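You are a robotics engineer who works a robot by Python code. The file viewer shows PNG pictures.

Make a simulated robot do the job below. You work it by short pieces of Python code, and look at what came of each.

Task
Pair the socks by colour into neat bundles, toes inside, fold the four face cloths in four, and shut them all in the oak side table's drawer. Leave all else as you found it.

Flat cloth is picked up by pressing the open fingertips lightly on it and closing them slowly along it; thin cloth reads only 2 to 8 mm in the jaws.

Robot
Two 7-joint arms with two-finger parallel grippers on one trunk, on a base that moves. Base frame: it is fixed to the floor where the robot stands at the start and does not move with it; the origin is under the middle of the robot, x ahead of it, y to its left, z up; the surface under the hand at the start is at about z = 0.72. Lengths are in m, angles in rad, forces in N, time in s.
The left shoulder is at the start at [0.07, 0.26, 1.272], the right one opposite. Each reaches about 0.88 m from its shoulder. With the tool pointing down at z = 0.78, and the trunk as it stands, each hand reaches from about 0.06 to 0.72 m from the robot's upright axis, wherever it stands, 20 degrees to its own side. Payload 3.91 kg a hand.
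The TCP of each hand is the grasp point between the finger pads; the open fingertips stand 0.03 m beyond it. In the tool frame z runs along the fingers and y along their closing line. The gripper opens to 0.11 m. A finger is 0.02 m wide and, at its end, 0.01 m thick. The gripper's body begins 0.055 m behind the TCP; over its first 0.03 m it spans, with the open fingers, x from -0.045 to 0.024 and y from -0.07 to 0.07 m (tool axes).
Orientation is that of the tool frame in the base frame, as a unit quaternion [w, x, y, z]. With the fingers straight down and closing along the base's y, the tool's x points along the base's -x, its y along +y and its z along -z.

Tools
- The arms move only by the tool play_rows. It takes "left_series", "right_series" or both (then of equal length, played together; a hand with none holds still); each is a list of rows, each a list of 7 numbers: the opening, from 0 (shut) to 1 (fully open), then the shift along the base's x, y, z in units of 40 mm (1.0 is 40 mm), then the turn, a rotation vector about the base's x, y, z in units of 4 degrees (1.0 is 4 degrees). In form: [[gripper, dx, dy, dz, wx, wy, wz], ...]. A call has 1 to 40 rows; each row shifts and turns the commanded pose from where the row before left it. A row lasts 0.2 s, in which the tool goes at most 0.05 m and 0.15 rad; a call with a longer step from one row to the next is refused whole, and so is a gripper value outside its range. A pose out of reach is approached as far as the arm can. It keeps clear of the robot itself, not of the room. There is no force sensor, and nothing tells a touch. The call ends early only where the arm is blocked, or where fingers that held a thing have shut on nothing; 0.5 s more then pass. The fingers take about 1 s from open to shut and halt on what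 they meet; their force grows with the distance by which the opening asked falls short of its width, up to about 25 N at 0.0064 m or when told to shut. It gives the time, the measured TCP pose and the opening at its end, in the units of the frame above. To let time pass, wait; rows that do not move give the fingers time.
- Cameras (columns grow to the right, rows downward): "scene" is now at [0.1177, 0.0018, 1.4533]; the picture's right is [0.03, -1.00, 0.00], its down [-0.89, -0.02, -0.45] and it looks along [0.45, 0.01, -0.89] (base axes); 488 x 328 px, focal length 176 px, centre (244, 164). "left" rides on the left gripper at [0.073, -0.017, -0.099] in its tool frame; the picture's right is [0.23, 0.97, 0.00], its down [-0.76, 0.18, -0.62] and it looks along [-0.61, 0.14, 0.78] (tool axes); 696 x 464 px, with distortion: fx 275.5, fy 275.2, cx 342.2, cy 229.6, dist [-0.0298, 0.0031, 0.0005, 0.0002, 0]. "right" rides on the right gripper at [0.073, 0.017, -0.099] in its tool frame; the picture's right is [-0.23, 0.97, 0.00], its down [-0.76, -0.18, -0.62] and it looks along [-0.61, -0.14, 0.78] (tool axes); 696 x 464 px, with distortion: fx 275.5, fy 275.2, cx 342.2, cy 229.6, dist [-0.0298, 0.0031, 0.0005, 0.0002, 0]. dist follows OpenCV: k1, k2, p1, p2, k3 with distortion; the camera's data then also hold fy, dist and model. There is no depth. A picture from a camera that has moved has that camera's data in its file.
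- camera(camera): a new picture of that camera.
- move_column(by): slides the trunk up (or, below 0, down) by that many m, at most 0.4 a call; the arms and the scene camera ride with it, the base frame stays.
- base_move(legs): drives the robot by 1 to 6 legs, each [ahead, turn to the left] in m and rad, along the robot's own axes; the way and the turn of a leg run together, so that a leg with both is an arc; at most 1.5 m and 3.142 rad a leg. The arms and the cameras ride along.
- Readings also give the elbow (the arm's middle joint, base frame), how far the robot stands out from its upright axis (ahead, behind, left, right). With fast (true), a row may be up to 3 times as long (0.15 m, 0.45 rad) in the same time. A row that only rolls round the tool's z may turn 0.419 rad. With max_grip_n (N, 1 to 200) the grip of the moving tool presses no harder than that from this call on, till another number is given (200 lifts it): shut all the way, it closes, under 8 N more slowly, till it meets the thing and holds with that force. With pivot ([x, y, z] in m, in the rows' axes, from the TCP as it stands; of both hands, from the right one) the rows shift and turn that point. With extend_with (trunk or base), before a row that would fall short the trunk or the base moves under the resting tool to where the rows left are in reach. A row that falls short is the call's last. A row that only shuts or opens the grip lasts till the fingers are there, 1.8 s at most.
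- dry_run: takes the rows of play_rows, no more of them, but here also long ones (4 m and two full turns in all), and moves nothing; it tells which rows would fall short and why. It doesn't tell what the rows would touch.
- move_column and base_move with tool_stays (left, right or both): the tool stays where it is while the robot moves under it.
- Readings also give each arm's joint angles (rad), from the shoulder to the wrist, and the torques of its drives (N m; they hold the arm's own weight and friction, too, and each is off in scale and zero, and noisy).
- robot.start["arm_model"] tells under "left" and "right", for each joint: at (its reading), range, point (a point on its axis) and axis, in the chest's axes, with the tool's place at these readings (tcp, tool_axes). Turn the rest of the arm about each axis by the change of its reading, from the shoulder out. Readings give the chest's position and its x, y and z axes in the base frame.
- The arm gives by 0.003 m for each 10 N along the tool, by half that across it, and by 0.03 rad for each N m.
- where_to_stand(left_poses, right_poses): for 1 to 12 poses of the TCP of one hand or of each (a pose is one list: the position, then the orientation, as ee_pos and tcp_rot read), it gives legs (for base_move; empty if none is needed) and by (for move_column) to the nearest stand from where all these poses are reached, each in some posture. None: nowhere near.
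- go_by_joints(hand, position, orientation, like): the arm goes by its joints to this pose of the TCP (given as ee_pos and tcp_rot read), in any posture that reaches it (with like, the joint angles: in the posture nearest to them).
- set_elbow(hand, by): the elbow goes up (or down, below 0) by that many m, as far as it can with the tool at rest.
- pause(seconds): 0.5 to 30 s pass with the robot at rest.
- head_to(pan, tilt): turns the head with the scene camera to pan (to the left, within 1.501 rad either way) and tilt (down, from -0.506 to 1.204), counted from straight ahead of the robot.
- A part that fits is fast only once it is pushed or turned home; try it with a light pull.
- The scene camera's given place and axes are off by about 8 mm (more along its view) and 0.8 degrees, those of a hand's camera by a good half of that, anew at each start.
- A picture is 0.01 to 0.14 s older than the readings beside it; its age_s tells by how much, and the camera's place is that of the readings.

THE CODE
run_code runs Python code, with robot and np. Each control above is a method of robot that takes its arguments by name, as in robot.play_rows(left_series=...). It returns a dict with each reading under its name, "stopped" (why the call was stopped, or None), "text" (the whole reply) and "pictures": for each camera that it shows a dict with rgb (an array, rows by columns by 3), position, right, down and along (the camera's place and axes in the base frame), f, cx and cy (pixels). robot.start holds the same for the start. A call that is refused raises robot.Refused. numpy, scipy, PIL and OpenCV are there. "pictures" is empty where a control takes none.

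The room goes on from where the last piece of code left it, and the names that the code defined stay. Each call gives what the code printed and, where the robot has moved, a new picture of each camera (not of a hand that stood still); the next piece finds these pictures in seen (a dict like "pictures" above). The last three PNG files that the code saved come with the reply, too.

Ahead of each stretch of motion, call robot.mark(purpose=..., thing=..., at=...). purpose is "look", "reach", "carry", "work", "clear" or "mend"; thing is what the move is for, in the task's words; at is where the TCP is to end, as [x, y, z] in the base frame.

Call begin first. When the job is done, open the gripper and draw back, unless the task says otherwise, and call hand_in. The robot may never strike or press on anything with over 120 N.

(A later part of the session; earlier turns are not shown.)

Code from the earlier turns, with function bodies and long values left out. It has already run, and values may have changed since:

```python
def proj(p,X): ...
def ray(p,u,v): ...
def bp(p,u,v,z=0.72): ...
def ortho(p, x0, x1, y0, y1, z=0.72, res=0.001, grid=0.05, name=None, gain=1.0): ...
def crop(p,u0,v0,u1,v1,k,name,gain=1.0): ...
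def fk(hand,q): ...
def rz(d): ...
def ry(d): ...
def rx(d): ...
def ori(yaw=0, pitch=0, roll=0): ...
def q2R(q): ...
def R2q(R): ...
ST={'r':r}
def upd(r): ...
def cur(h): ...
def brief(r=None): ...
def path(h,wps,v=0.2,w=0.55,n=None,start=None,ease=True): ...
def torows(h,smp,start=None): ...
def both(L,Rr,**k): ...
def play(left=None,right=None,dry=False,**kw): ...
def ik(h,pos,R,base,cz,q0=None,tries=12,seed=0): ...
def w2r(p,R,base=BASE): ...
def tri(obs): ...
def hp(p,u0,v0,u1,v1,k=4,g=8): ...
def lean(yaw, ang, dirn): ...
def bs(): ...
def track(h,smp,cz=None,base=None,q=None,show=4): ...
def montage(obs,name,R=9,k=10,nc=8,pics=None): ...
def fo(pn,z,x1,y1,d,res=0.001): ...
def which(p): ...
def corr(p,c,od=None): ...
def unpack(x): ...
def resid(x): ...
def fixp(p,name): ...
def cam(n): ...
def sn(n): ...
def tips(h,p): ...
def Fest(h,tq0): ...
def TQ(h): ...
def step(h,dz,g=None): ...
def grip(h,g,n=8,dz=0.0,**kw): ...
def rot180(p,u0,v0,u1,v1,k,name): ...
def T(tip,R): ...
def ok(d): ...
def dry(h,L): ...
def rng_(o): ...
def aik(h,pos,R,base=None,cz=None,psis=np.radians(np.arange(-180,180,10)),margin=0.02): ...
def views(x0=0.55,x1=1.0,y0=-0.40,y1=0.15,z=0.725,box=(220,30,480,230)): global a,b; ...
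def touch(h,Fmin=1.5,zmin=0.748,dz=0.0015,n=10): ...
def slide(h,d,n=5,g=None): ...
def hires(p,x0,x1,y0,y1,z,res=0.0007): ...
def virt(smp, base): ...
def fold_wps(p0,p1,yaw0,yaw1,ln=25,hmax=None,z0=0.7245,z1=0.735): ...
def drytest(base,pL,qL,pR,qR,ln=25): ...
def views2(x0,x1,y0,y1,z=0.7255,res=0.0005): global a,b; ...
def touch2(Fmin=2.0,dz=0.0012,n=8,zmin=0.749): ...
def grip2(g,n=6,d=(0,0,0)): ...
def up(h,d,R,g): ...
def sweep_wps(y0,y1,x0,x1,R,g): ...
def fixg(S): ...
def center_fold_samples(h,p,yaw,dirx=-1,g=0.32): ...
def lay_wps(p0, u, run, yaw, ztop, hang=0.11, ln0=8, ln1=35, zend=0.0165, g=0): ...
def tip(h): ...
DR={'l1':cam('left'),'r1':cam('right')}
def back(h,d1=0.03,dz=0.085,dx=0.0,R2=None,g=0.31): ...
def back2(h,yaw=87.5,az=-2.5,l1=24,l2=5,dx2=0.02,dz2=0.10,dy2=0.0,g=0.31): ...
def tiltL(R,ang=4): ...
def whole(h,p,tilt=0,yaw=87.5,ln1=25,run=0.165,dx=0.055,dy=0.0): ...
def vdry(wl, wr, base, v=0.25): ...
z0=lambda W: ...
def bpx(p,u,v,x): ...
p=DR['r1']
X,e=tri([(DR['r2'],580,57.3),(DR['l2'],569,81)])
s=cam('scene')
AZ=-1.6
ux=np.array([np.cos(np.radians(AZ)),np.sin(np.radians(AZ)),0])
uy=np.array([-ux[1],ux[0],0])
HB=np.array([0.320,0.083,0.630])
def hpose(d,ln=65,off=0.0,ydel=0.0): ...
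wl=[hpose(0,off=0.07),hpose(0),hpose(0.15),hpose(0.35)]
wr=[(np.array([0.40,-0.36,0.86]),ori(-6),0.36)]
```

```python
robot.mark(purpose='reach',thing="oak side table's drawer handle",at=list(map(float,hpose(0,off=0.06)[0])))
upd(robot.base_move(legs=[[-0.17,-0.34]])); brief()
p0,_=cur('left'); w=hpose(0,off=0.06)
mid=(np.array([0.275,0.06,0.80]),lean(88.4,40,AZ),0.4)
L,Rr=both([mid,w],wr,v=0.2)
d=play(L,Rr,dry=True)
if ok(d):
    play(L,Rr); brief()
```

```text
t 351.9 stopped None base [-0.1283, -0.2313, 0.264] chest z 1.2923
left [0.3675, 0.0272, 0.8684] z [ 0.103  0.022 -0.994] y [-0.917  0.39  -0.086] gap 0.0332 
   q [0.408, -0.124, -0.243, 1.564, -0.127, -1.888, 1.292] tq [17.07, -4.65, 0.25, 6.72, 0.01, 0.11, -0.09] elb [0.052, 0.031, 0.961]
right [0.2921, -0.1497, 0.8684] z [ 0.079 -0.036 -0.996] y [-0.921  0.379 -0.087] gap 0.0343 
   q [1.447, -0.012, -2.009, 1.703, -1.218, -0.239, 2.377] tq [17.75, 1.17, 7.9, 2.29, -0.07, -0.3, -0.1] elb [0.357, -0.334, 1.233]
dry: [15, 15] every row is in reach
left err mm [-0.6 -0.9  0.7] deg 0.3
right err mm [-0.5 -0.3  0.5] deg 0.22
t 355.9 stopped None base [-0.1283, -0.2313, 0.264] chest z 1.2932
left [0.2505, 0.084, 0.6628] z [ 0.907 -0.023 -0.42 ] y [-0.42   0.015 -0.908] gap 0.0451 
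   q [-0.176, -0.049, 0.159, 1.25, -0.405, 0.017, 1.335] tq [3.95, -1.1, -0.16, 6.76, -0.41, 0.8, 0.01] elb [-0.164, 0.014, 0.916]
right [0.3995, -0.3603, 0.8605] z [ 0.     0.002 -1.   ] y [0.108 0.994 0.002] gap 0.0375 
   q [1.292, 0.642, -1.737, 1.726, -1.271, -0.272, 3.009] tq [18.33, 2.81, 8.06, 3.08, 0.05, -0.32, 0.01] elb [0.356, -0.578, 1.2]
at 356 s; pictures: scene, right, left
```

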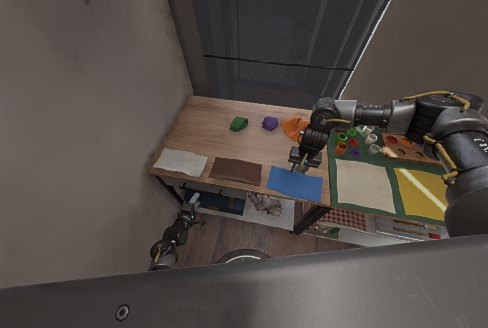

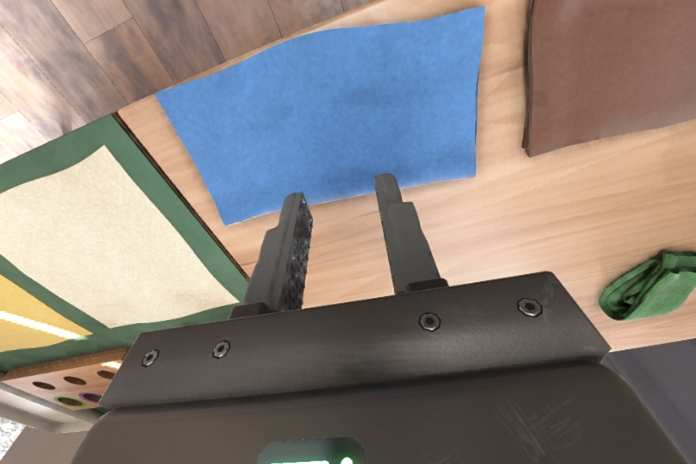

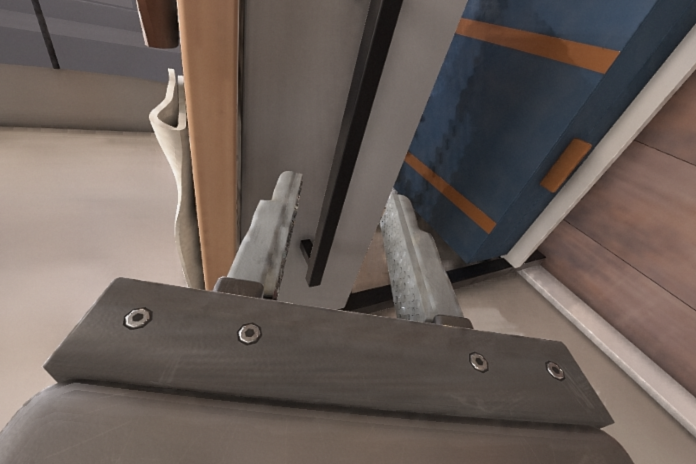

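```python
a=cam('left'); DR['l6']=a; DR['s6']=cam('scene'); DR['r6']=cam('right')
crop(a,220,0,480,320,4,'a.png',1.8)
def line_fit(obs,x0):
    from scipy.optimize import least_squares
    def res(v):
        P=np.array([v[0],0.083,v[1]]); out=[]
        for p,u_,v_ in obs:
            d=ray(p,u_,v_); n=np.cross(d,uy); n/=np.linalg.norm(n); out.append((P-p['position'])@n)
        return out
    r=least_squares(res,x0); return r.x,np.round(r.fun,4)
obs=[(a,385,0),(a,350,140),(a,317,272),(DR['r4'],464,100),(DR['r4'],463.5,200),(DR['l1'],508,140),(DR['l1'],430,280),(DR['r1'],480,272)]
print(line_fit(obs,[0.32,0.63]))
```

```text
(array([0.3199546 , 0.62735803]), array([-0.0009,  0.0001,  0.0015, -0.0018, -0.0014, -0.0004,  0.0046,
       -0.0014]))
at 356 s; pictures: a.png
```

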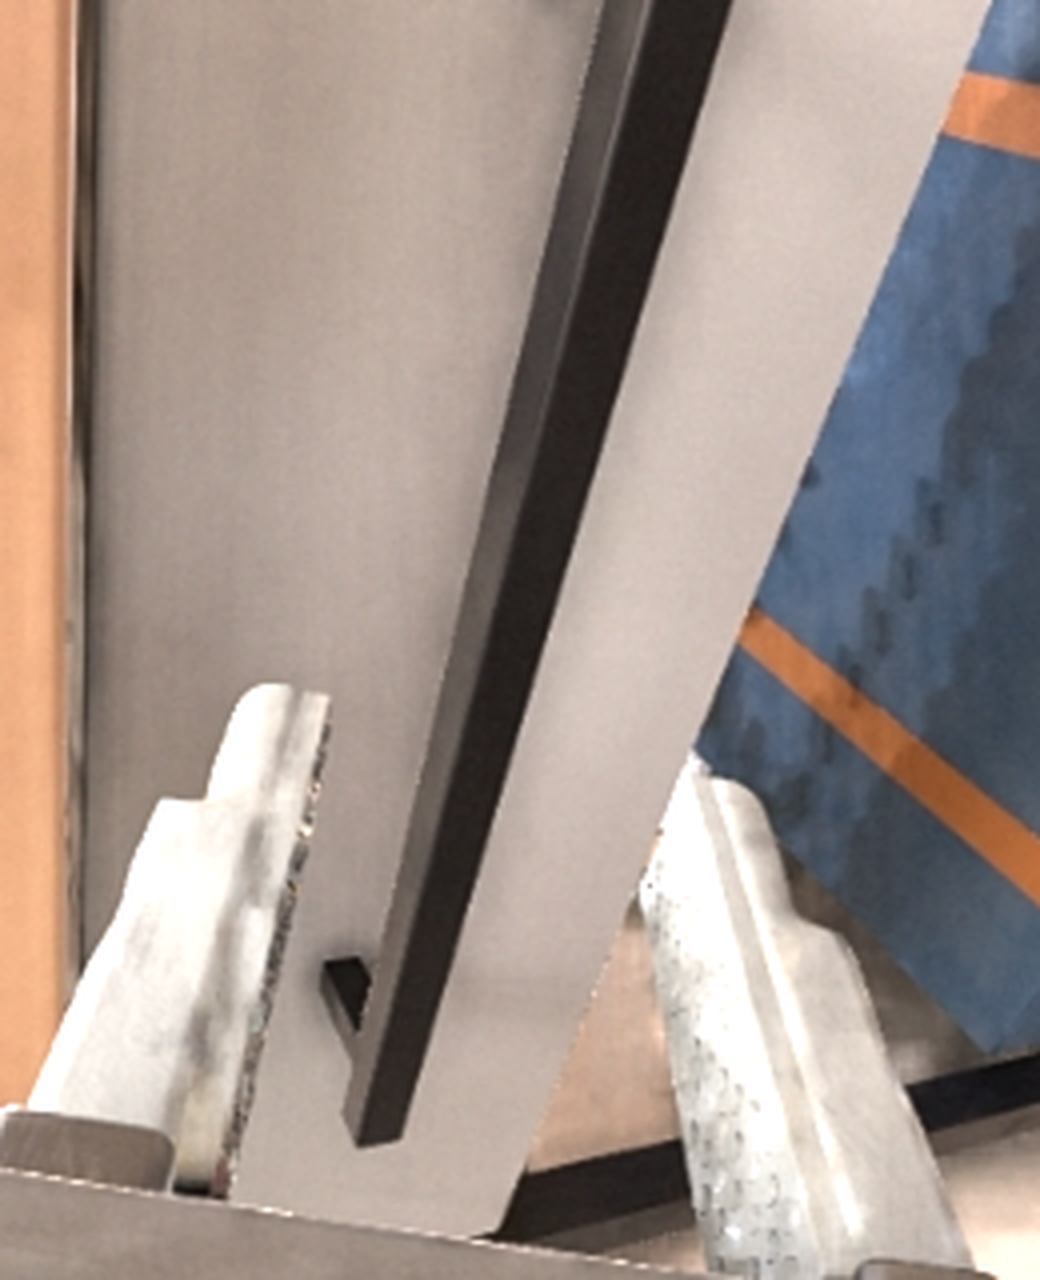

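```python
HB=np.array([0.320,0.083,0.6272])
w=hpose(0); 
L=path('left',[(w[0],w[1],0.32)],v=0.08)
play(L); a=cam('left'); crop(a,220,60,480,320,3,'a.png',1.8)
tq0=TQ('left')
robot.mark(purpose='work',thing="oak side table's drawer: grip the handle",at=list(map(float,w[0])))
grip('left',0,n=2); brief(); print(TQ('left')-tq0)
```

```text
left err mm [-0.2 -0.1  0.7] deg 0.22
t 358.4 stopped None base [-0.1283, -0.2313, 0.264] chest z 1.2933
left [0.3063, 0.0833, 0.6364] z [ 0.908 -0.023 -0.419] y [-0.419  0.01  -0.908] gap 0.0157 
   q [0.016, -0.049, 0.134, 0.946, -0.367, 0.119, 1.288] tq [5.18, -0.55, -0.12, 3.96, -0.23, -0.19, -0.1] elb [-0.093, 0.033, 0.916]
right [0.3991, -0.3605, 0.8607] z [ 0.002  0.002 -1.   ] y [0.106 0.994 0.002] gap 0.0375 
   q [1.292, 0.642, -1.738, 1.728, -1.271, -0.272, 3.009] tq [17.71, 4.16, 8.44, 2.88, 0.01, -0.3, 0.02] elb [0.356, -0.578, 1.2]
[-2.78  0.57 -0.25 -2.39  0.45 -1.   -0.14]
at 358 s; pictures: scene, left, a.png
```

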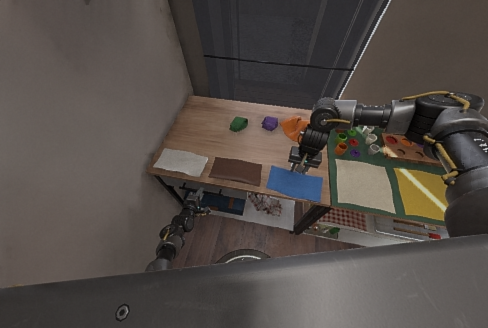

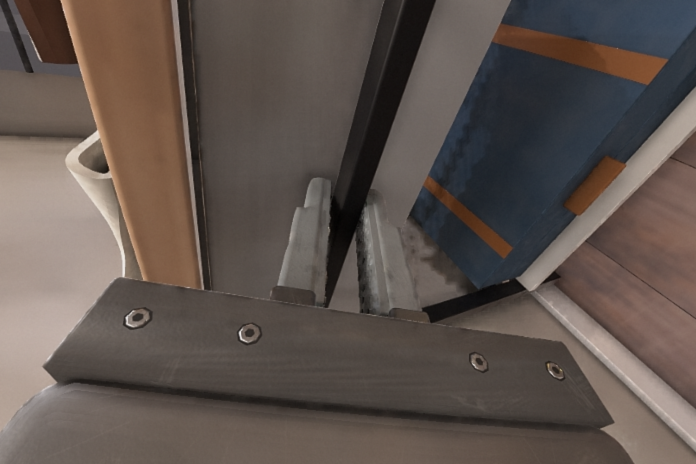

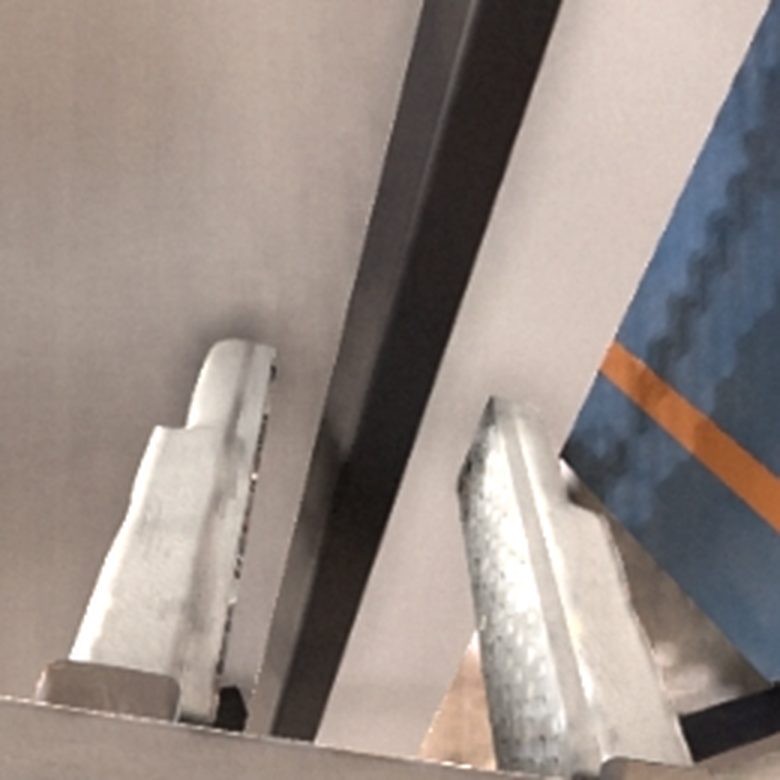

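```python
P0,RH=cur('left'); 
robot.mark(purpose='work',thing="oak side table's drawer: pull it open",at=list(map(float,P0-ux*0.18)))
L=path('left',[(P0-ux*0.18,RH,0)],v=0.08)
d=play(L,dry=True)
if ok(d):
    play(L); brief()
    s=cam('scene'); crop(s,120,130,320,290,5,'c.png',1.8)
```

```text
dry: [14] every row is in reach
left err mm [ 3.1 -0.2  0. ] deg 0.34
t 361.6 stopped None base [-0.1283, -0.2313, 0.264] chest z 1.2933
left [0.1295, 0.0881, 0.6364] z [ 0.91  -0.026 -0.414] y [-0.414  0.012 -0.91 ] gap 0.0157 
   q [-0.382, 0.007, 0.204, 1.262, -0.487, 0.218, 1.326] tq [-7.53, 2.55, 2.13, 0.5, 0.4, -0.77, -0.05] elb [-0.244, 0.016, 0.931]
right [0.3995, -0.3608, 0.8604] z [ 0.     0.002 -1.   ] y [0.106 0.994 0.002] gap 0.0375 
   q [1.292, 0.642, -1.738, 1.728, -1.271, -0.272, 3.009] tq [17.75, 3.58, 8.32, 2.61, 0.06, -0.29, -0.06] elb [0.356, -0.578, 1.2]
at 362 s; pictures: scene, left, c.png
```

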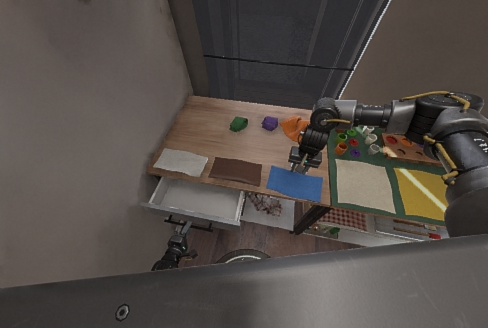

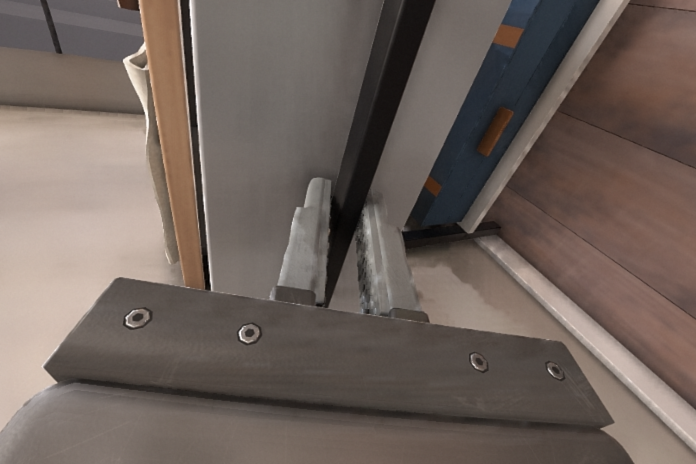

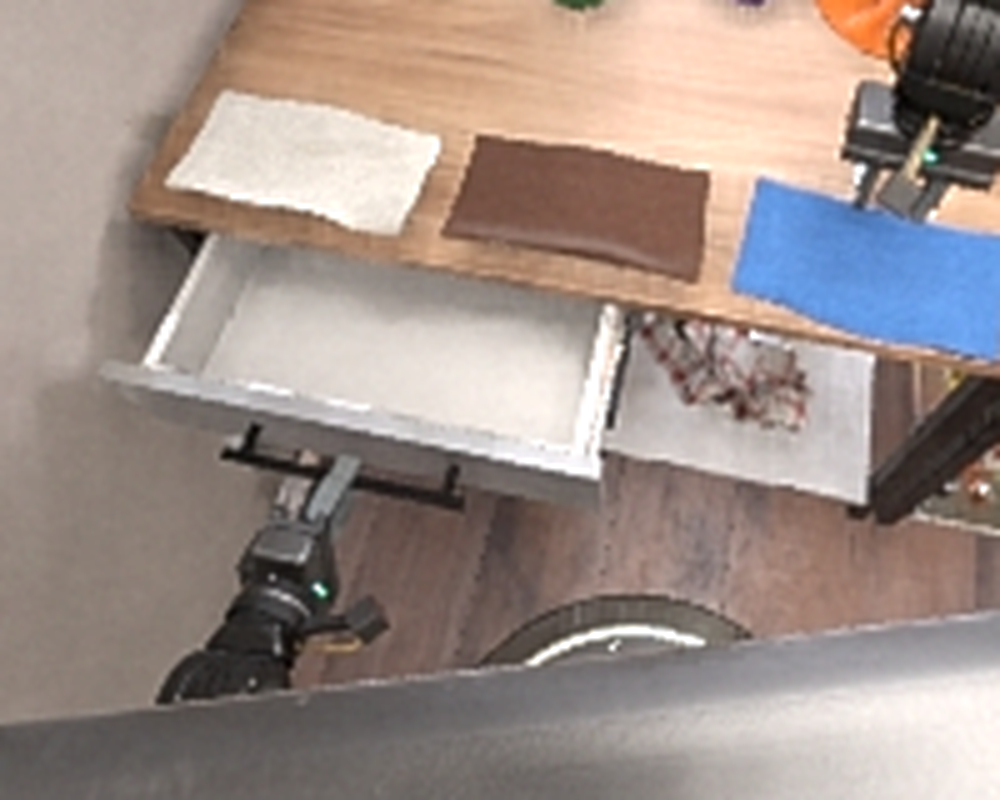

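```python
robot.mark(purpose='work',thing="oak side table's drawer: pull it open",at=list(map(float,P0-ux*0.26)))
L=path('left',[(P0-ux*0.262,RH,0)],v=0.05)
d=play(L,dry=True)
if ok(d):
    play(L); brief()
    s=cam('scene'); crop(s,120,130,320,290,5,'c.png',1.8)
```

```text
dry: [11] every row is in reach
left err mm [ 0.7 -0.2  0. ] deg 0.61
t 364.2 stopped None base [-0.1283, -0.2313, 0.264] chest z 1.2932
left [0.0451, 0.0904, 0.6364] z [ 0.912 -0.025 -0.41 ] y [-0.41   0.013 -0.912] gap 0.0157 
   q [-0.532, 0.044, 0.236, 1.29, -0.534, 0.346, 1.323] tq [-10.46, 3.62, 2.27, 0.18, 0.27, -1.02, 0.03] elb [-0.298, 0.016, 0.952]
right [0.3997, -0.3607, 0.8604] z [ 0.     0.002 -1.   ] y [0.106 0.994 0.002] gap 0.0375 
   q [1.292, 0.642, -1.738, 1.728, -1.271, -0.272, 3.009] tq [17.74, 3.55, 8.29, 2.83, 0.03, -0.25, -0.03] elb [0.356, -0.578, 1.2]
at 364 s; pictures: scene, left, c.png
```

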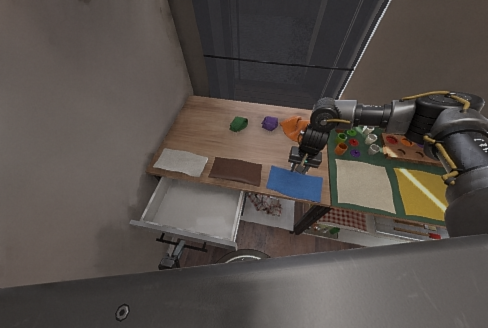

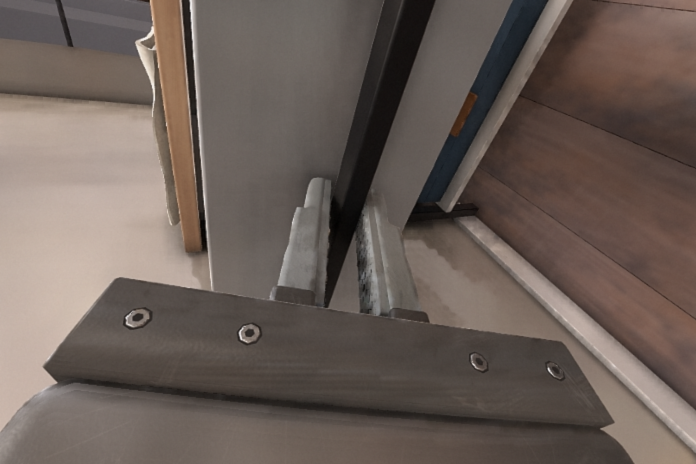

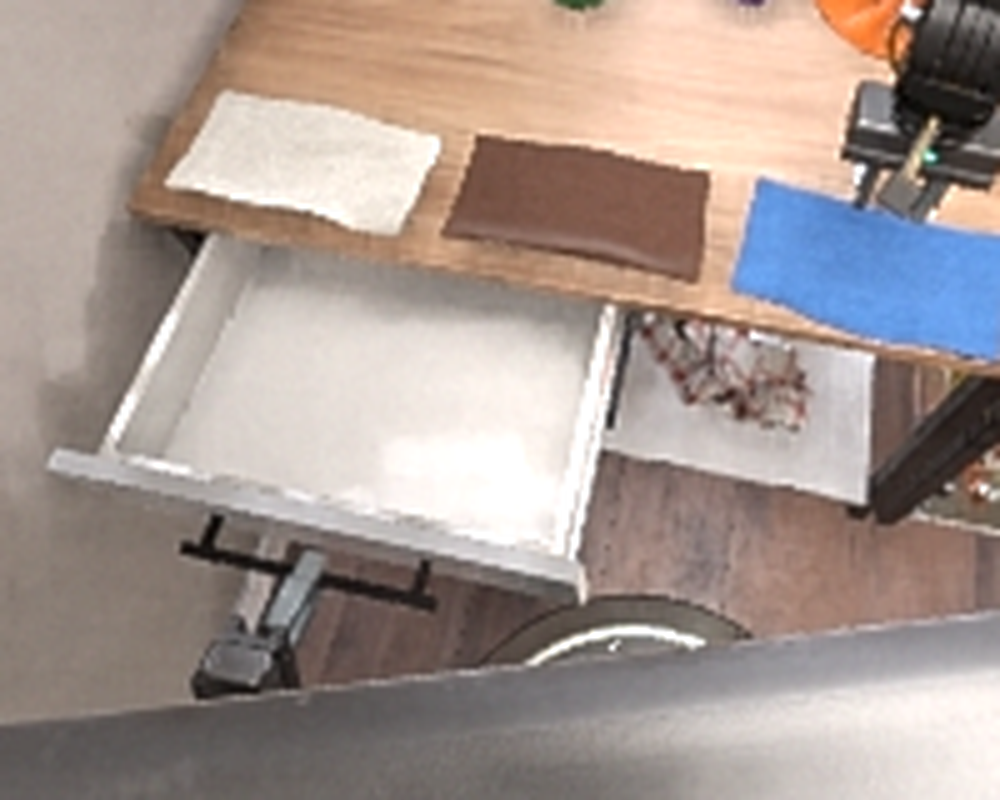

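```python
robot.mark(purpose='work',thing="oak side table's drawer: pull it open",at=list(map(float,P0-ux*0.35)))
for k in range(3):
    t0=TQ('left'); p1=cur('left')[0]
    slide('left',-ux*0.03,n=4)
    dp=(cur('left')[0]-p1); dt=TQ('left')-t0
    print(((P0-cur('left')[0])@ux).round(4),dp.round(4),dt.round(1),ST['r']['stopped'])
    if -dp@ux<0.027 or abs(dt[0])>4.5: break
brief(); s=cam('scene'); crop(s,110,130,310,290,5,'c.png',1.8)
```

```text
0.2925 [-0.0312  0.0009  0.    ] [-0.3  0.5  0.8 -0.2  0.3  0.1 -0.1] None
0.3053 [-0.0128  0.0007  0.0017] [-20.3   4.5   3.1  -9.5   0.9  -2.7  -0. ] None
t 366.6 stopped None base [-0.128, -0.2312, 0.262] chest z 1.2933
left [0.0011, 0.092, 0.6381] z [ 0.92  -0.029 -0.39 ] y [-0.39   0.01  -0.921] gap 0.0157 
   q [-0.599, 0.073, 0.244, 1.262, -0.564, 0.463, 1.309] tq [-31.03, 8.61, 6.11, -9.49, 1.47, -3.58, -0.06] elb [-0.322, 0.021, 0.965]
right [0.4019, -0.3613, 0.8592] z [-0.002  0.002 -1.   ] y [0.108 0.994 0.002] gap 0.0375 
   q [1.292, 0.642, -1.738, 1.726, -1.271, -0.272, 3.009] tq [17.88, 2.99, 8.46, 2.68, 0.03, -0.18, -0.09] elb [0.356, -0.578, 1.2]
at 367 s; pictures: scene, left, c.png
```

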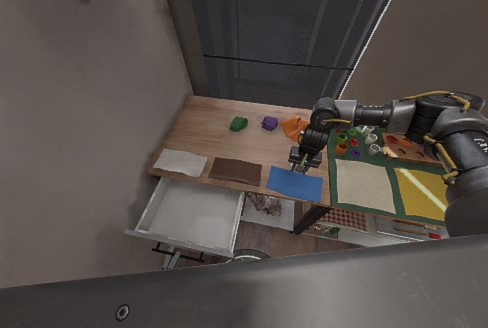

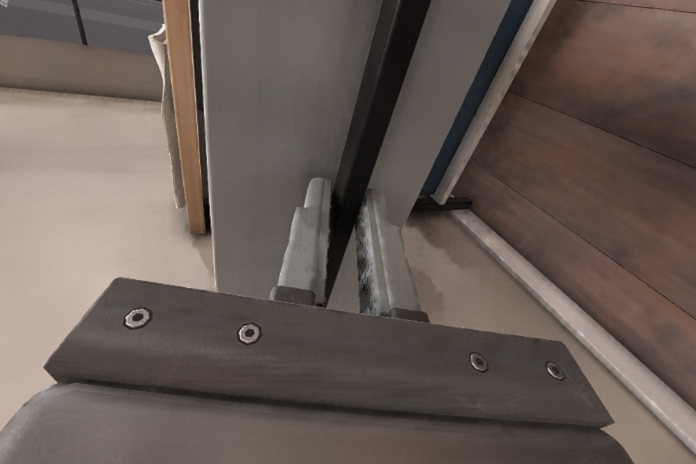

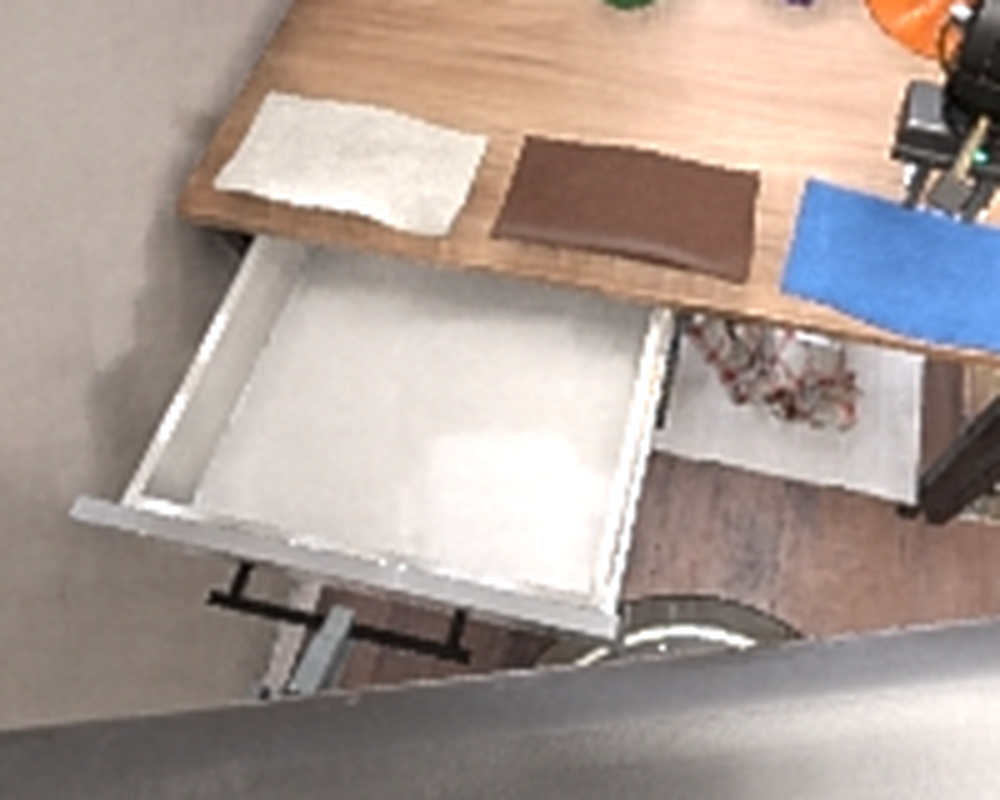

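```python
robot.mark(purpose='clear',thing="oak side table's drawer handle",at=[-0.03,0.09,0.66])
slide('left',ux*0.022,n=2); print(((P0-cur('left')[0])@ux).round(4),TQ('left'))
grip('left',0.36,n=1)
p,R=cur('left'); print(p)
R2=lean(45,35,AZ); R3=lean(-3,8,AZ)
wl=[(p-R[:,2]*0.038,R,0.36),(T([-0.005,0.10,0.735],lean(75,50,AZ)),lean(75,50,AZ),0.36),(T([0.10,0.13,0.80],R2),R2,0.36),(T([0.30,0.175,0.81],R3),R3,0.36)]
L=path('left',wl,v=0.2)
robot.mark(purpose='reach',thing='white face cloth',at=[0.422,0.2,0.76])
d=play(L,dry=True)
if ok(d):
    play(L); brief()
```

```text
0.3053 [-7.14  1.43  1.06  0.75  0.59 -1.76 -0.01]
[0.0025 0.0921 0.6344]
dry: [22] every row is in reach
left err mm [-0.3 -0.1 -0.1] deg 0.29
t 373.5 stopped None base [-0.1283, -0.2313, 0.264] chest z 1.2923
left [0.2955, 0.175, 0.8396] z [ 0.144 -0.002 -0.99 ] y [0.052 0.999 0.006] gap 0.0397 
   q [0.906, 0.653, -1.112, 1.566, -1.431, -0.576, 1.965] tq [19.17, 5.4, 7.72, 3.26, 0.27, -0.13, -0.01] elb [0.062, 0.306, 1.107]
right [0.3992, -0.3607, 0.8608] z [ 0.002 -0.    -1.   ] y [0.106 0.994 0.   ] gap 0.0375 
   q [1.293, 0.644, -1.737, 1.73, -1.272, -0.272, 3.011] tq [17.8, 3.15, 8.16, 2.81, 0.04, -0.25, -0.01] elb [0.356, -0.579, 1.199]
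at 373 s; pictures: scene, left
```

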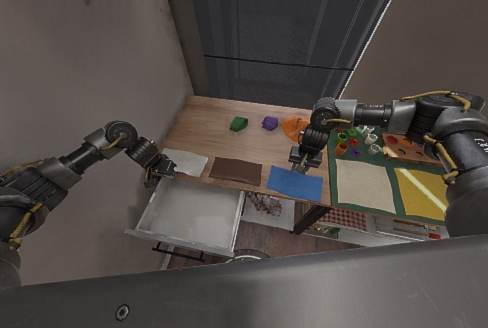

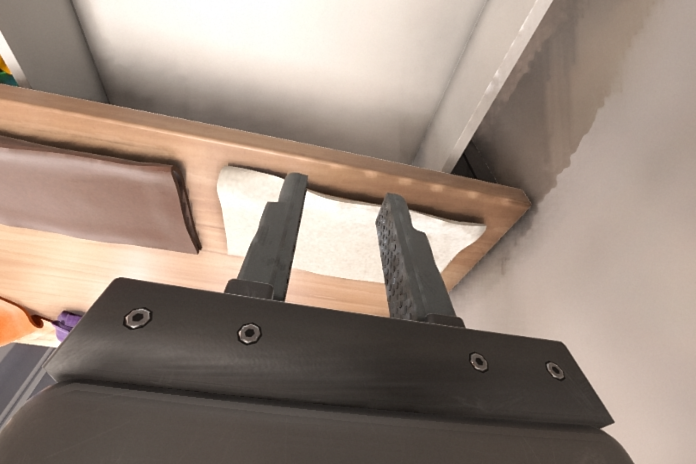

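```python
a=cam('left'); s=cam('scene'); DR['l7']=a; DR['s7']=s
def show_psi(h,p,R,cz=None,base=None,lim=150):
    o=aik(h,p,R,base,cz); print(np.round(p,3),[(ps,round(float(q[4]),2),round(float(q[5]),2),round(float(q[6]),1),[round(float(e),2) for e in E]) for ps,q,E in o if abs(ps)<=lim and ps%20==0])
show_psi('left',*cur('left'))
show_psi('left',[0.422,0.2,0.758],ori(-3))
show_psi('left',[0.41,0.2,0.885],lean(-3,15,0))
show_psi('left',[0.27,0.275,0.80],lean(-3,15,0))
show_psi('left',[0.27,0.275,0.72],lean(-3,10,0))
crop(a,0,0,696,300,2,'a.png',1.0); crop(s,110,160,260,270,7,'c.png',1.6)
```

```text
[0.296 0.175 0.84 ] [(-40, -1.32, -1.98, 0.3, [0.07, 0.0, 0.97]), (-20, -0.64, -1.87, -0.1, [0.02, 0.03, 0.94]), (0, 0.17, -1.84, -0.5, [-0.01, 0.07, 0.93]), (20, 0.94, -1.9, -0.9, [-0.0, 0.13, 0.95]), (80, -1.34, -0.51, 2.0, [0.07, 0.32, 1.13]), (100, -1.09, -0.36, 2.1, [0.1, 0.32, 1.19]), (120, -0.82, -0.24, 2.3, [0.13, 0.31, 1.25])]
[0.422 0.2   0.758] [(-140, 0.77, 0.61, -2.7, [0.2, 0.14, 1.13]), (-20, 0.75, -1.13, -1.1, [0.18, 0.09, 1.08]), (0, -0.0, -1.41, -0.3, [0.13, 0.12, 1.03]), (20, -0.75, -1.13, 0.5, [0.16, 0.16, 1.08]), (140, -0.77, 0.61, 2.0, [0.2, 0.13, 1.13])]
[0.41  0.2   0.885] [(-120, 0.91, -0.14, -2.9, [0.25, 0.02, 1.27]), (0, 0.47, -1.71, -0.8, [0.09, 0.09, 0.99]), (60, -1.38, -0.64, 1.6, [0.12, 0.27, 1.12]), (80, -1.22, -0.41, 1.8, [0.13, 0.29, 1.17]), (100, -1.01, -0.21, 2.0, [0.14, 0.29, 1.22]), (120, -0.78, -0.06, 2.2, [0.16, 0.28, 1.27]), (140, -0.51, 0.05, 2.4, [0.18, 0.25, 1.31])]
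[0.27  0.275 0.8  ] [(-140, 0.67, -0.29, 2.8, [0.23, 0.15, 1.25]), (-80, 1.31, -0.75, -2.9, [0.2, 0.04, 1.1]), (-20, -0.67, -1.64, -0.3, [0.01, 0.07, 0.94]), (60, -1.28, -0.72, 1.4, [-0.04, 0.31, 1.05]), (80, -1.09, -0.54, 1.5, [-0.02, 0.35, 1.1]), (100, -0.87, -0.39, 1.7, [0.01, 0.37, 1.16]), (120, -0.63, -0.28, 1.9, [0.04, 0.36, 1.21]), (140, -0.38, -0.21, 2.1, [0.09, 0.35, 1.25])]
[0.27  0.275 0.72 ] [(-100, 0.94, -0.46, -2.9, [0.2, 0.08, 1.11]), (-80, 1.07, -0.66, -2.6, [0.18, 0.05, 1.07]), (-60, 1.13, -0.9, -2.4, [0.14, 0.04, 1.03]), (-40, 1.1, -1.14, -2.1, [0.1, 0.05, 0.99]), (-20, 0.77, -1.37, -1.5, [0.04, 0.06, 0.95]), (0, -0.67, -1.39, -0.1, [-0.02, 0.13, 0.94]), (20, -1.07, -1.18, 0.5, [-0.02, 0.19, 0.96]), (40, -1.13, -0.95, 0.9, [-0.02, 0.24, 0.99]), (60, -1.09, -0.72, 1.1, [-0.02, 0.28, 1.03]), (80, -0.98, -0.5, 1.3, [0.0, 0.31, 1.07]), (100, -0.82, -0.32, 1.6, [0.03, 0.33, 1.11]), (120, -0.62, -0.18, 1.8, [0.07, 0.33, 1.15]), (140, -0.4, -0.09, 2.0, [0.11, 0.31, 1.18])]
at 373 s; pictures: a.png, c.png
```

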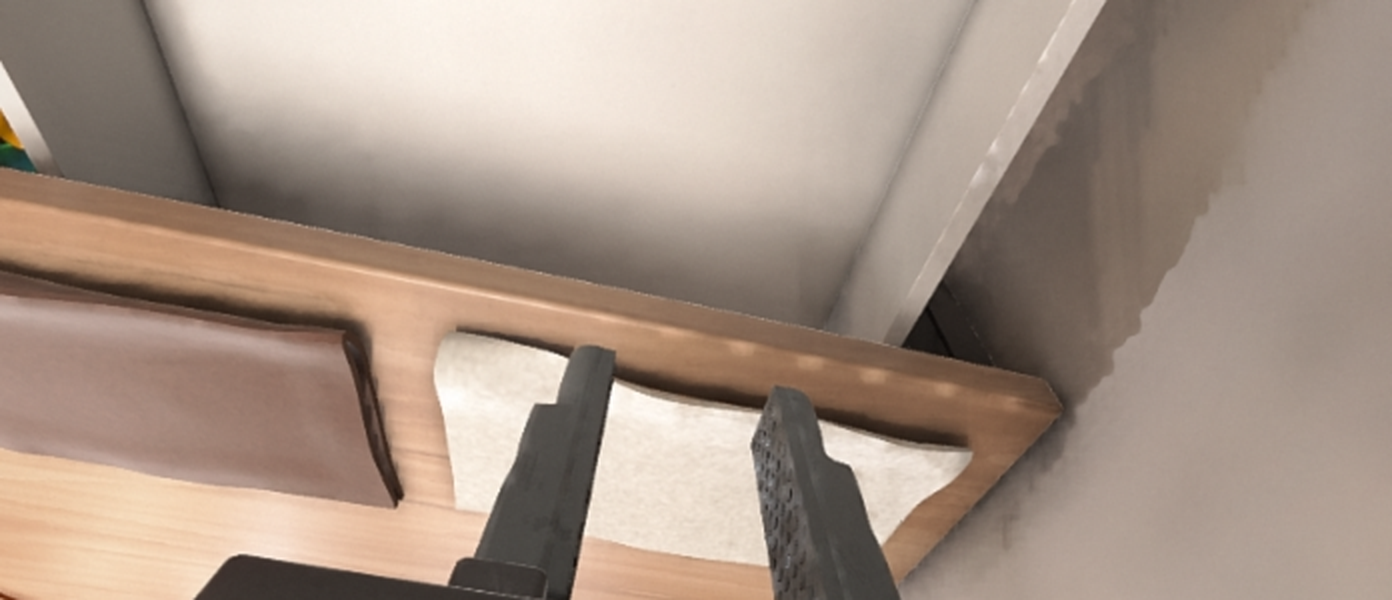

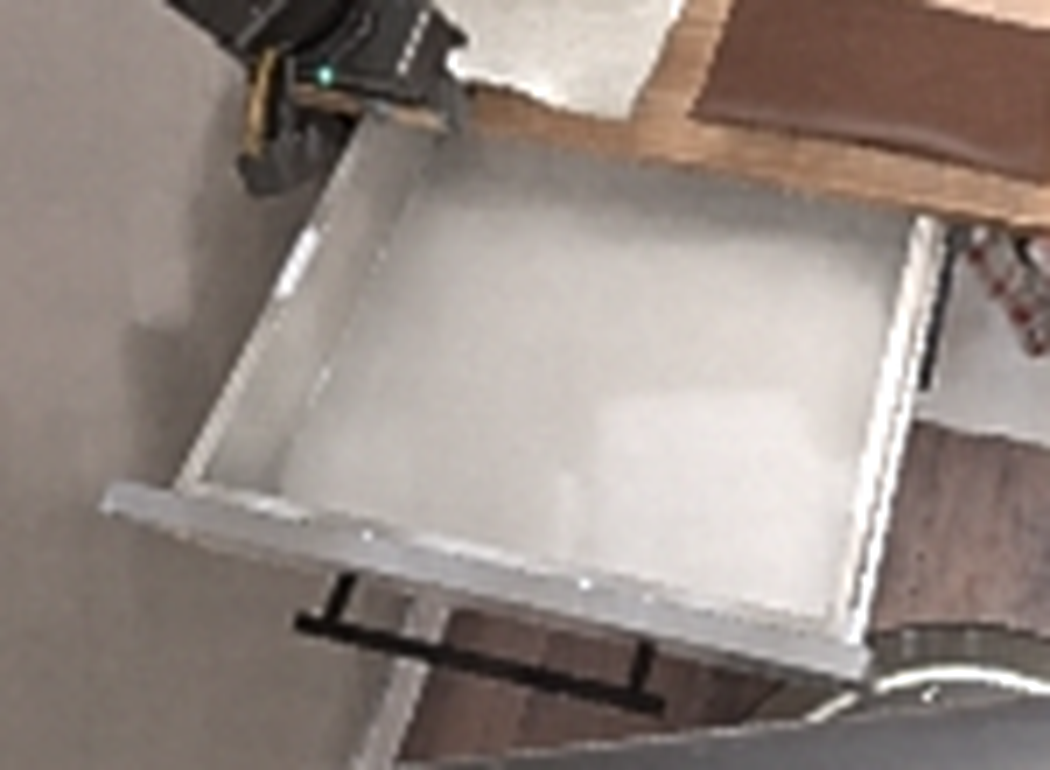

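```python
from scipy.optimize import least_squares
def lf(obs,dirv,P0f,x0):
    def res(v):
        P=P0f(v); out=[]
        for p,u_,v_ in obs:
            d=ray(p,u_,v_); n=np.cross(d,dirv); n/=np.linalg.norm(n); out.append((P-p['position'])@n)
        return out
    r=least_squares(res,x0); return r.x.round(4),np.round(r.fun,4)
A=lambda u_,v_:(a,u_/2,v_/2); S=lambda u_,v_:(s,110+u_/7-0.43,160+v_/7-0.43)
f=lambda v:np.array([0.25,v[0],v[1]])
print('left floor',lf([A(975,5),A(830,325),S(415,180),S(285,470)],ux,f,[0.3,0.58]))
print('left top in',lf([A(1075,5),A(885,342),S(362,125),S(195,480)],ux,f,[0.3,0.66]))
print('right floor',lf([A(143,0),A(215,200),S(905,230),S(825,605)],ux,f,[-0.1,0.58]))
print('right top in',lf([A(0,62),A(62,175),S(918,220),S(843,620)],ux,f,[-0.1,0.66]))
for z in (0.67,0.69): print(z,'front panel top',[bp(*S(u_,v_),z).round(3) for u_,v_ in ((112,482),(865,652),(100,505),(195,487),(835,620))])
ortho(a,0.30,0.56,-0.05,0.38,z=0.729,res=0.0005,name='a.png',gain=0.9)
```

```text
left floor (array([0.3037, 0.5587]), array([-0.0011,  0.0012,  0.0023, -0.0024]))
left top in (array([0.2723, 0.7095]), array([ 0.0002,  0.0002,  0.0036, -0.004 ]))
right floor (array([-0.1054,  0.5885]), array([ 0.0007, -0.0007,  0.0024, -0.0024]))
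right top in (array([-0.1236,  0.6567]), array([ 0.0002, -0.0001,  0.0048, -0.0048]))
0.67 front panel top [array([0.078, 0.348, 0.67 ]), array([ 0.064, -0.141,  0.67 ]), array([0.064, 0.348, 0.67 ]), array([0.084, 0.295, 0.67 ]), array([ 0.078, -0.12 ,  0.67 ])]
0.69 front panel top [array([0.076, 0.334, 0.69 ]), array([ 0.062, -0.143,  0.69 ]), array([0.062, 0.334, 0.69 ]), array([0.082, 0.282, 0.69 ]), array([ 0.076, -0.122,  0.69 ])]
at 373 s; pictures: a.png
```

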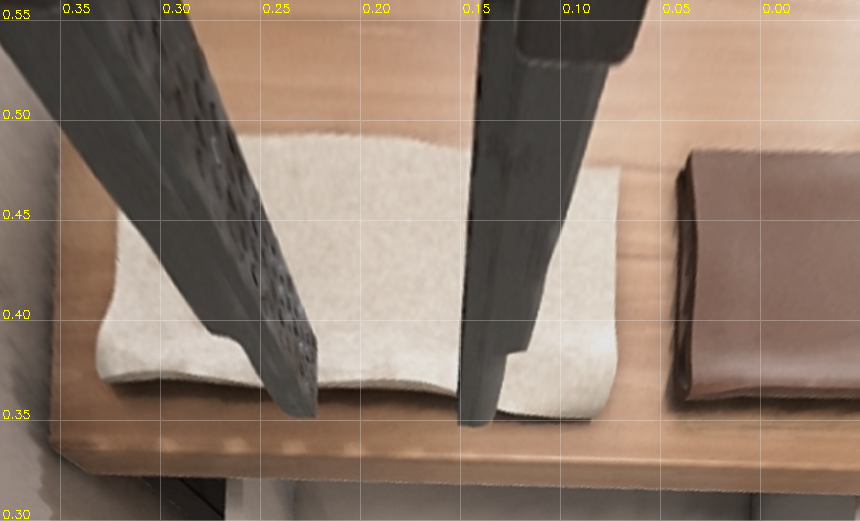

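```python
def res(v):
    yc,w,zf,zt=v; out=[]
    for obs,y,z in (([A(975,5),A(830,325),S(415,180),S(285,470)],yc+w,zf),([A(1075,5),A(885,342),S(362,125),S(195,480)],yc+w,zt),([A(143,0),A(215,200),S(905,230),S(825,605)],yc-w,zf),([A(0,62),A(62,175),S(918,220),S(843,620)],yc-w,zt)):
        P=np.array([0.25,y,z])
        for i,(p,u_,v_) in enumerate(obs):
            d=ray(p,u_,v_); n=np.cross(d,ux); n/=np.linalg.norm(n); out.append((P-p['position'])@n*(1 if i<2 else 0.3))
    return out
r=least_squares(res,[0.085,0.2,0.58,0.67]); print(r.x.round(4),np.round(r.fun,4))
# front panel from the picture taken at the handle
p=DR['l6']
for nm,u_,v_ in (('top',240,50),('top',240,200),('bottom',465,10),('bottom',352,290)):
    print(nm,[bpx(p,u_,v_,x).round(3) for x in (0.351,0.355)])
```

```text
[0.091  0.2052 0.5777 0.6653] [-0.0009  0.0013 -0.0001 -0.0015 -0.0002 -0.0002  0.0021 -0.0003  0.0008
 -0.0007  0.0037  0.0023  0.0001 -0.0002 -0.0017 -0.0045]
top [array([0.351, 0.033, 0.69 ]), array([0.355, 0.033, 0.689])]
top [array([0.351, 0.13 , 0.689]), array([0.355, 0.133, 0.688])]
bottom [array([ 0.351, -0.018,  0.544]), array([ 0.355, -0.018,  0.541])]
bottom [array([0.351, 0.275, 0.552]), array([0.355, 0.281, 0.548])]
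at 373 s; pictures: none, as the robot has not moved
```

```python
R=ori(-3)
robot.mark(purpose='reach',thing='white face cloth',at=[0.426,0.198,0.76])
L=path('left',[(np.array([0.37,0.17,0.815]),lean(-3,4,0),0.38),(np.array([0.426,0.198,0.776]),R,0.38)],v=0.14)
d=play(L,dry=True)
if ok(d):
    play(L); brief()
    upd(robot.set_elbow(hand='left',by=-0.2)); brief()
    a=cam('left'); ortho(a,0.30,0.56,0.03,0.38,z=0.729,res=0.0005,name='a.png',gain=0.9)
```

```text
dry: [7] every row is in reach
left err mm [ 0.3 -0.2 -0.4] deg 0.34
t 375.9 stopped None base [-0.1283, -0.2313, 0.264] chest z 1.2927
left [0.4263, 0.1978, 0.7756] z [ 0.     0.002 -1.   ] y [0.058 0.998 0.002] gap 0.0397 
   q [1.199, 0.016, -2.428, 0.258, -0.85, 0.632, 1.904] tq [25.52, 0.52, 1.45, -4.49, -0.02, -0.07, -0.12] elb [0.203, 0.115, 1.133]
right [0.3995, -0.3606, 0.8607] z [ 0.  0. -1.] y [0.106 0.994 0.   ] gap 0.0375 
   q [1.292, 0.644, -1.737, 1.73, -1.272, -0.272, 3.011] tq [17.46, 3.07, 8.27, 2.64, 0.11, -0.29, -0.04] elb [0.356, -0.579, 1.2]
t 376.6 stopped None base [-0.1283, -0.2313, 0.264] chest z 1.2914
left [0.4261, 0.1977, 0.7754] z [-0.002  0.004 -1.   ] y [0.058 0.998 0.004] gap 0.0397 
   q [1.133, -0.045, -2.538, 0.065, -0.846, 0.78, 1.897] tq [25.56, -0.05, 0.03, -5.63, 0.04, 0.04, 0.0] elb [0.196, 0.091, 1.108]
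right [0.3994, -0.3609, 0.8606] z [ 0.  0. -1.] y [0.106 0.994 0.   ] gap 0.0375 
   q [1.295, 0.644, -1.737, 1.733, -1.274, -0.271, 3.012] tq [18.12, 3.8, 8.35, 3.11, -0.04, -0.22, -0.05] elb [0.356, -0.579, 1.199]
!! left hand out of reach, approached as far as the arm can: row 1
at 377 s; pictures: scene, left, a.png
```

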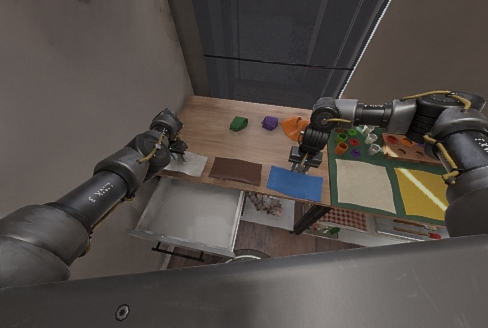

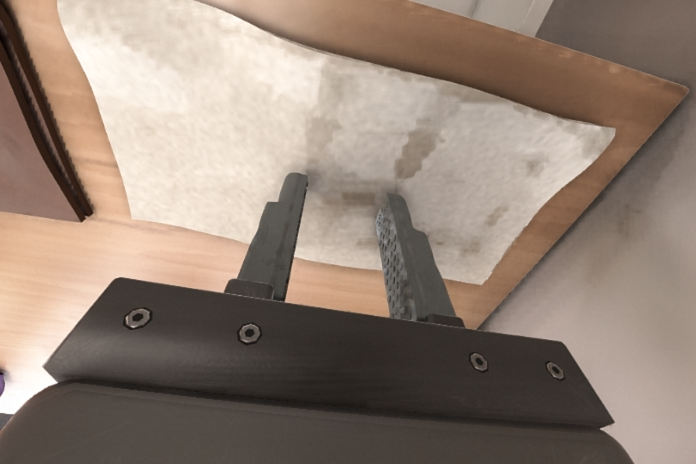

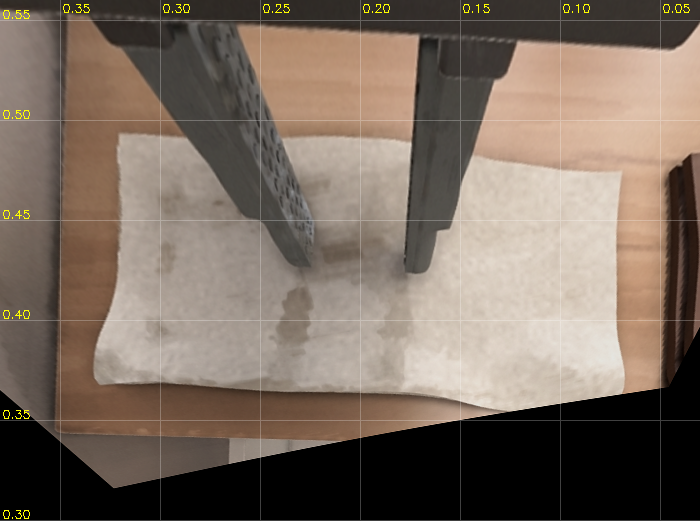

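```python
upd(robot.move_column(by=-0.05,tool_stays='both')); brief()
ZF=0.578
def drawer_lay(x0,x1,y0,dy,yaw,ln0=0,ln1=14,ztop=ZF,hang=0.108,zend=0.027,g=0):
    az=90+AZ if dy<0 else -90+AZ; out=[]
    for s_,hh in ((0.0,1.32),(0.13,1.0),(0.42,0.70),(0.72,0.33),(1.0,0.0)):
        R=lean(yaw,ln0+(ln1-ln0)*s_,az)
        out.append((T([x0+(x1-x0)*min(1,s_*1.3),y0+dy*s_,ztop+zend+(hang-zend)*hh],R),R,g))
    return out
R=ori(-2.5)
wl=[(np.array([0.426,0.197,0.758]),R,0.38),(np.array([0.426,0.197,0.82]),R,0.38),(np.array([0.40,0.18,0.885]),R,0.38),(np.array([0.27,0.11,0.86]),ori(AZ),0.38)]+drawer_lay(0.255,0.275,0.085,-0.165,AZ,g=0.38)
for w in wl: print(w[0].round(3))
d=play(path('left',wl,v=0.2),dry=True)
```

```text
t 377.8 stopped None base [-0.1283, -0.2313, 0.264] chest z 1.2698
left [0.4265, 0.1978, 0.7758] z [ 0.     0.004 -1.   ] y [0.058 0.998 0.004] gap 0.0397 
   q [1.173, -0.049, -2.354, 0.044, -1.016, 0.665, 1.7] tq [26.17, -0.07, -0.1, -4.37, 0.06, 0.1, -0.03] elb [0.205, 0.088, 1.104]
right [0.3998, -0.3609, 0.8606] z [ 0.002 -0.    -1.   ] y [0.106 0.994 0.   ] gap 0.0375 
   q [1.204, 0.66, -1.504, 1.754, -1.463, -0.312, 3.012] tq [17.73, 4.6, 8.24, 2.98, 0.12, -0.16, -0.1] elb [0.347, -0.586, 1.158]
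!! right hand out of reach, approached as far as the arm can: row 1
[0.426 0.197 0.758]
[0.426 0.197 0.82 ]
[0.4   0.18  0.885]
[0.27 0.11 0.86]
[0.255 0.085 0.742]
[0.258 0.063 0.716]
[0.266 0.013 0.692]
[ 0.274 -0.039  0.661]
[ 0.275 -0.087  0.634]
dry: [19] every row is in reach
at 378 s; pictures: scene
```

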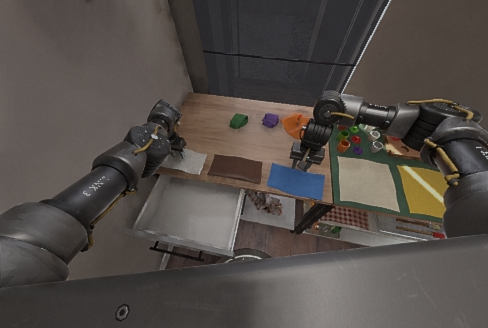

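```python
robot.mark(purpose='reach',thing='white face cloth',at=[0.426,0.197,0.758])
L=path('left',[(np.array([0.426,0.197,0.7615]),R,0.38)],v=0.06)
play(L); tq0=touch('left',Fmin=2.5,zmin=0.7565,dz=0.0015,n=5); brief()
```

```text
left err mm [-0.6  0.1 -0.3] deg 0.26
touch [(np.float64(0.7602), 1.4), (np.float64(0.7586), 0.6), (np.float64(0.7574), 2.8)]
t 381.2 stopped None base [-0.1283, -0.2313, 0.264] chest z 1.269
left [0.4261, 0.1975, 0.7574] z [-0.    -0.002 -1.   ] y [ 0.036  0.999 -0.002] gap 0.0392 
   q [1.22, 0.037, -2.367, 0.3, -0.887, 0.581, 1.89] tq [24.63, -0.17, 1.62, -4.46, 0.28, -0.09, -0.05] elb [0.206, 0.121, 1.118]
right [0.3997, -0.3611, 0.8605] z [ 0.002 -0.    -1.   ] y [0.106 0.994 0.   ] gap 0.0375 
   q [1.206, 0.66, -1.504, 1.754, -1.463, -0.312, 3.014] tq [17.54, 4.2, 8.5, 3.16, 0.05, -0.29, -0.04] elb [0.348, -0.586, 1.158]
at 381 s; pictures: scene, left
```

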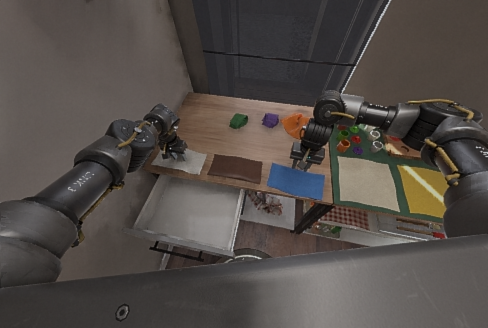

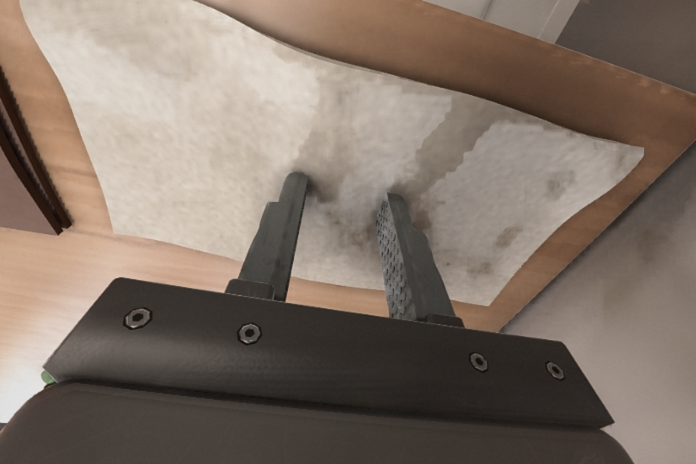

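```python
robot.mark(purpose='work',thing='white face cloth: pinch its middle',at=[0.426,0.197,0.757])
grip('left',0,n=8); brief()
s=cam('scene'); crop(s,140,125,230,195,10,'c.png',1.6)
```

```text
t 388.7 stopped None base [-0.1283, -0.2313, 0.264] chest z 1.269
left [0.4259, 0.1972, 0.7574] z [-0.002  0.002 -1.   ] y [0.042 0.999 0.002] gap 0.0059 
   q [1.22, 0.033, -2.367, 0.298, -0.888, 0.578, 1.885] tq [24.39, -0.38, 1.25, -3.77, 0.08, 0.05, -0.05] elb [0.206, 0.121, 1.118]
right [0.3997, -0.3611, 0.8605] z [ 0.002 -0.    -1.   ] y [0.106 0.994 0.   ] gap 0.0375 
   q [1.206, 0.66, -1.504, 1.754, -1.463, -0.312, 3.014] tq [17.57, 4.13, 8.74, 3.28, 0.02, -0.26, -0.03] elb [0.348, -0.586, 1.158]
at 389 s; pictures: scene, left, c.png
```

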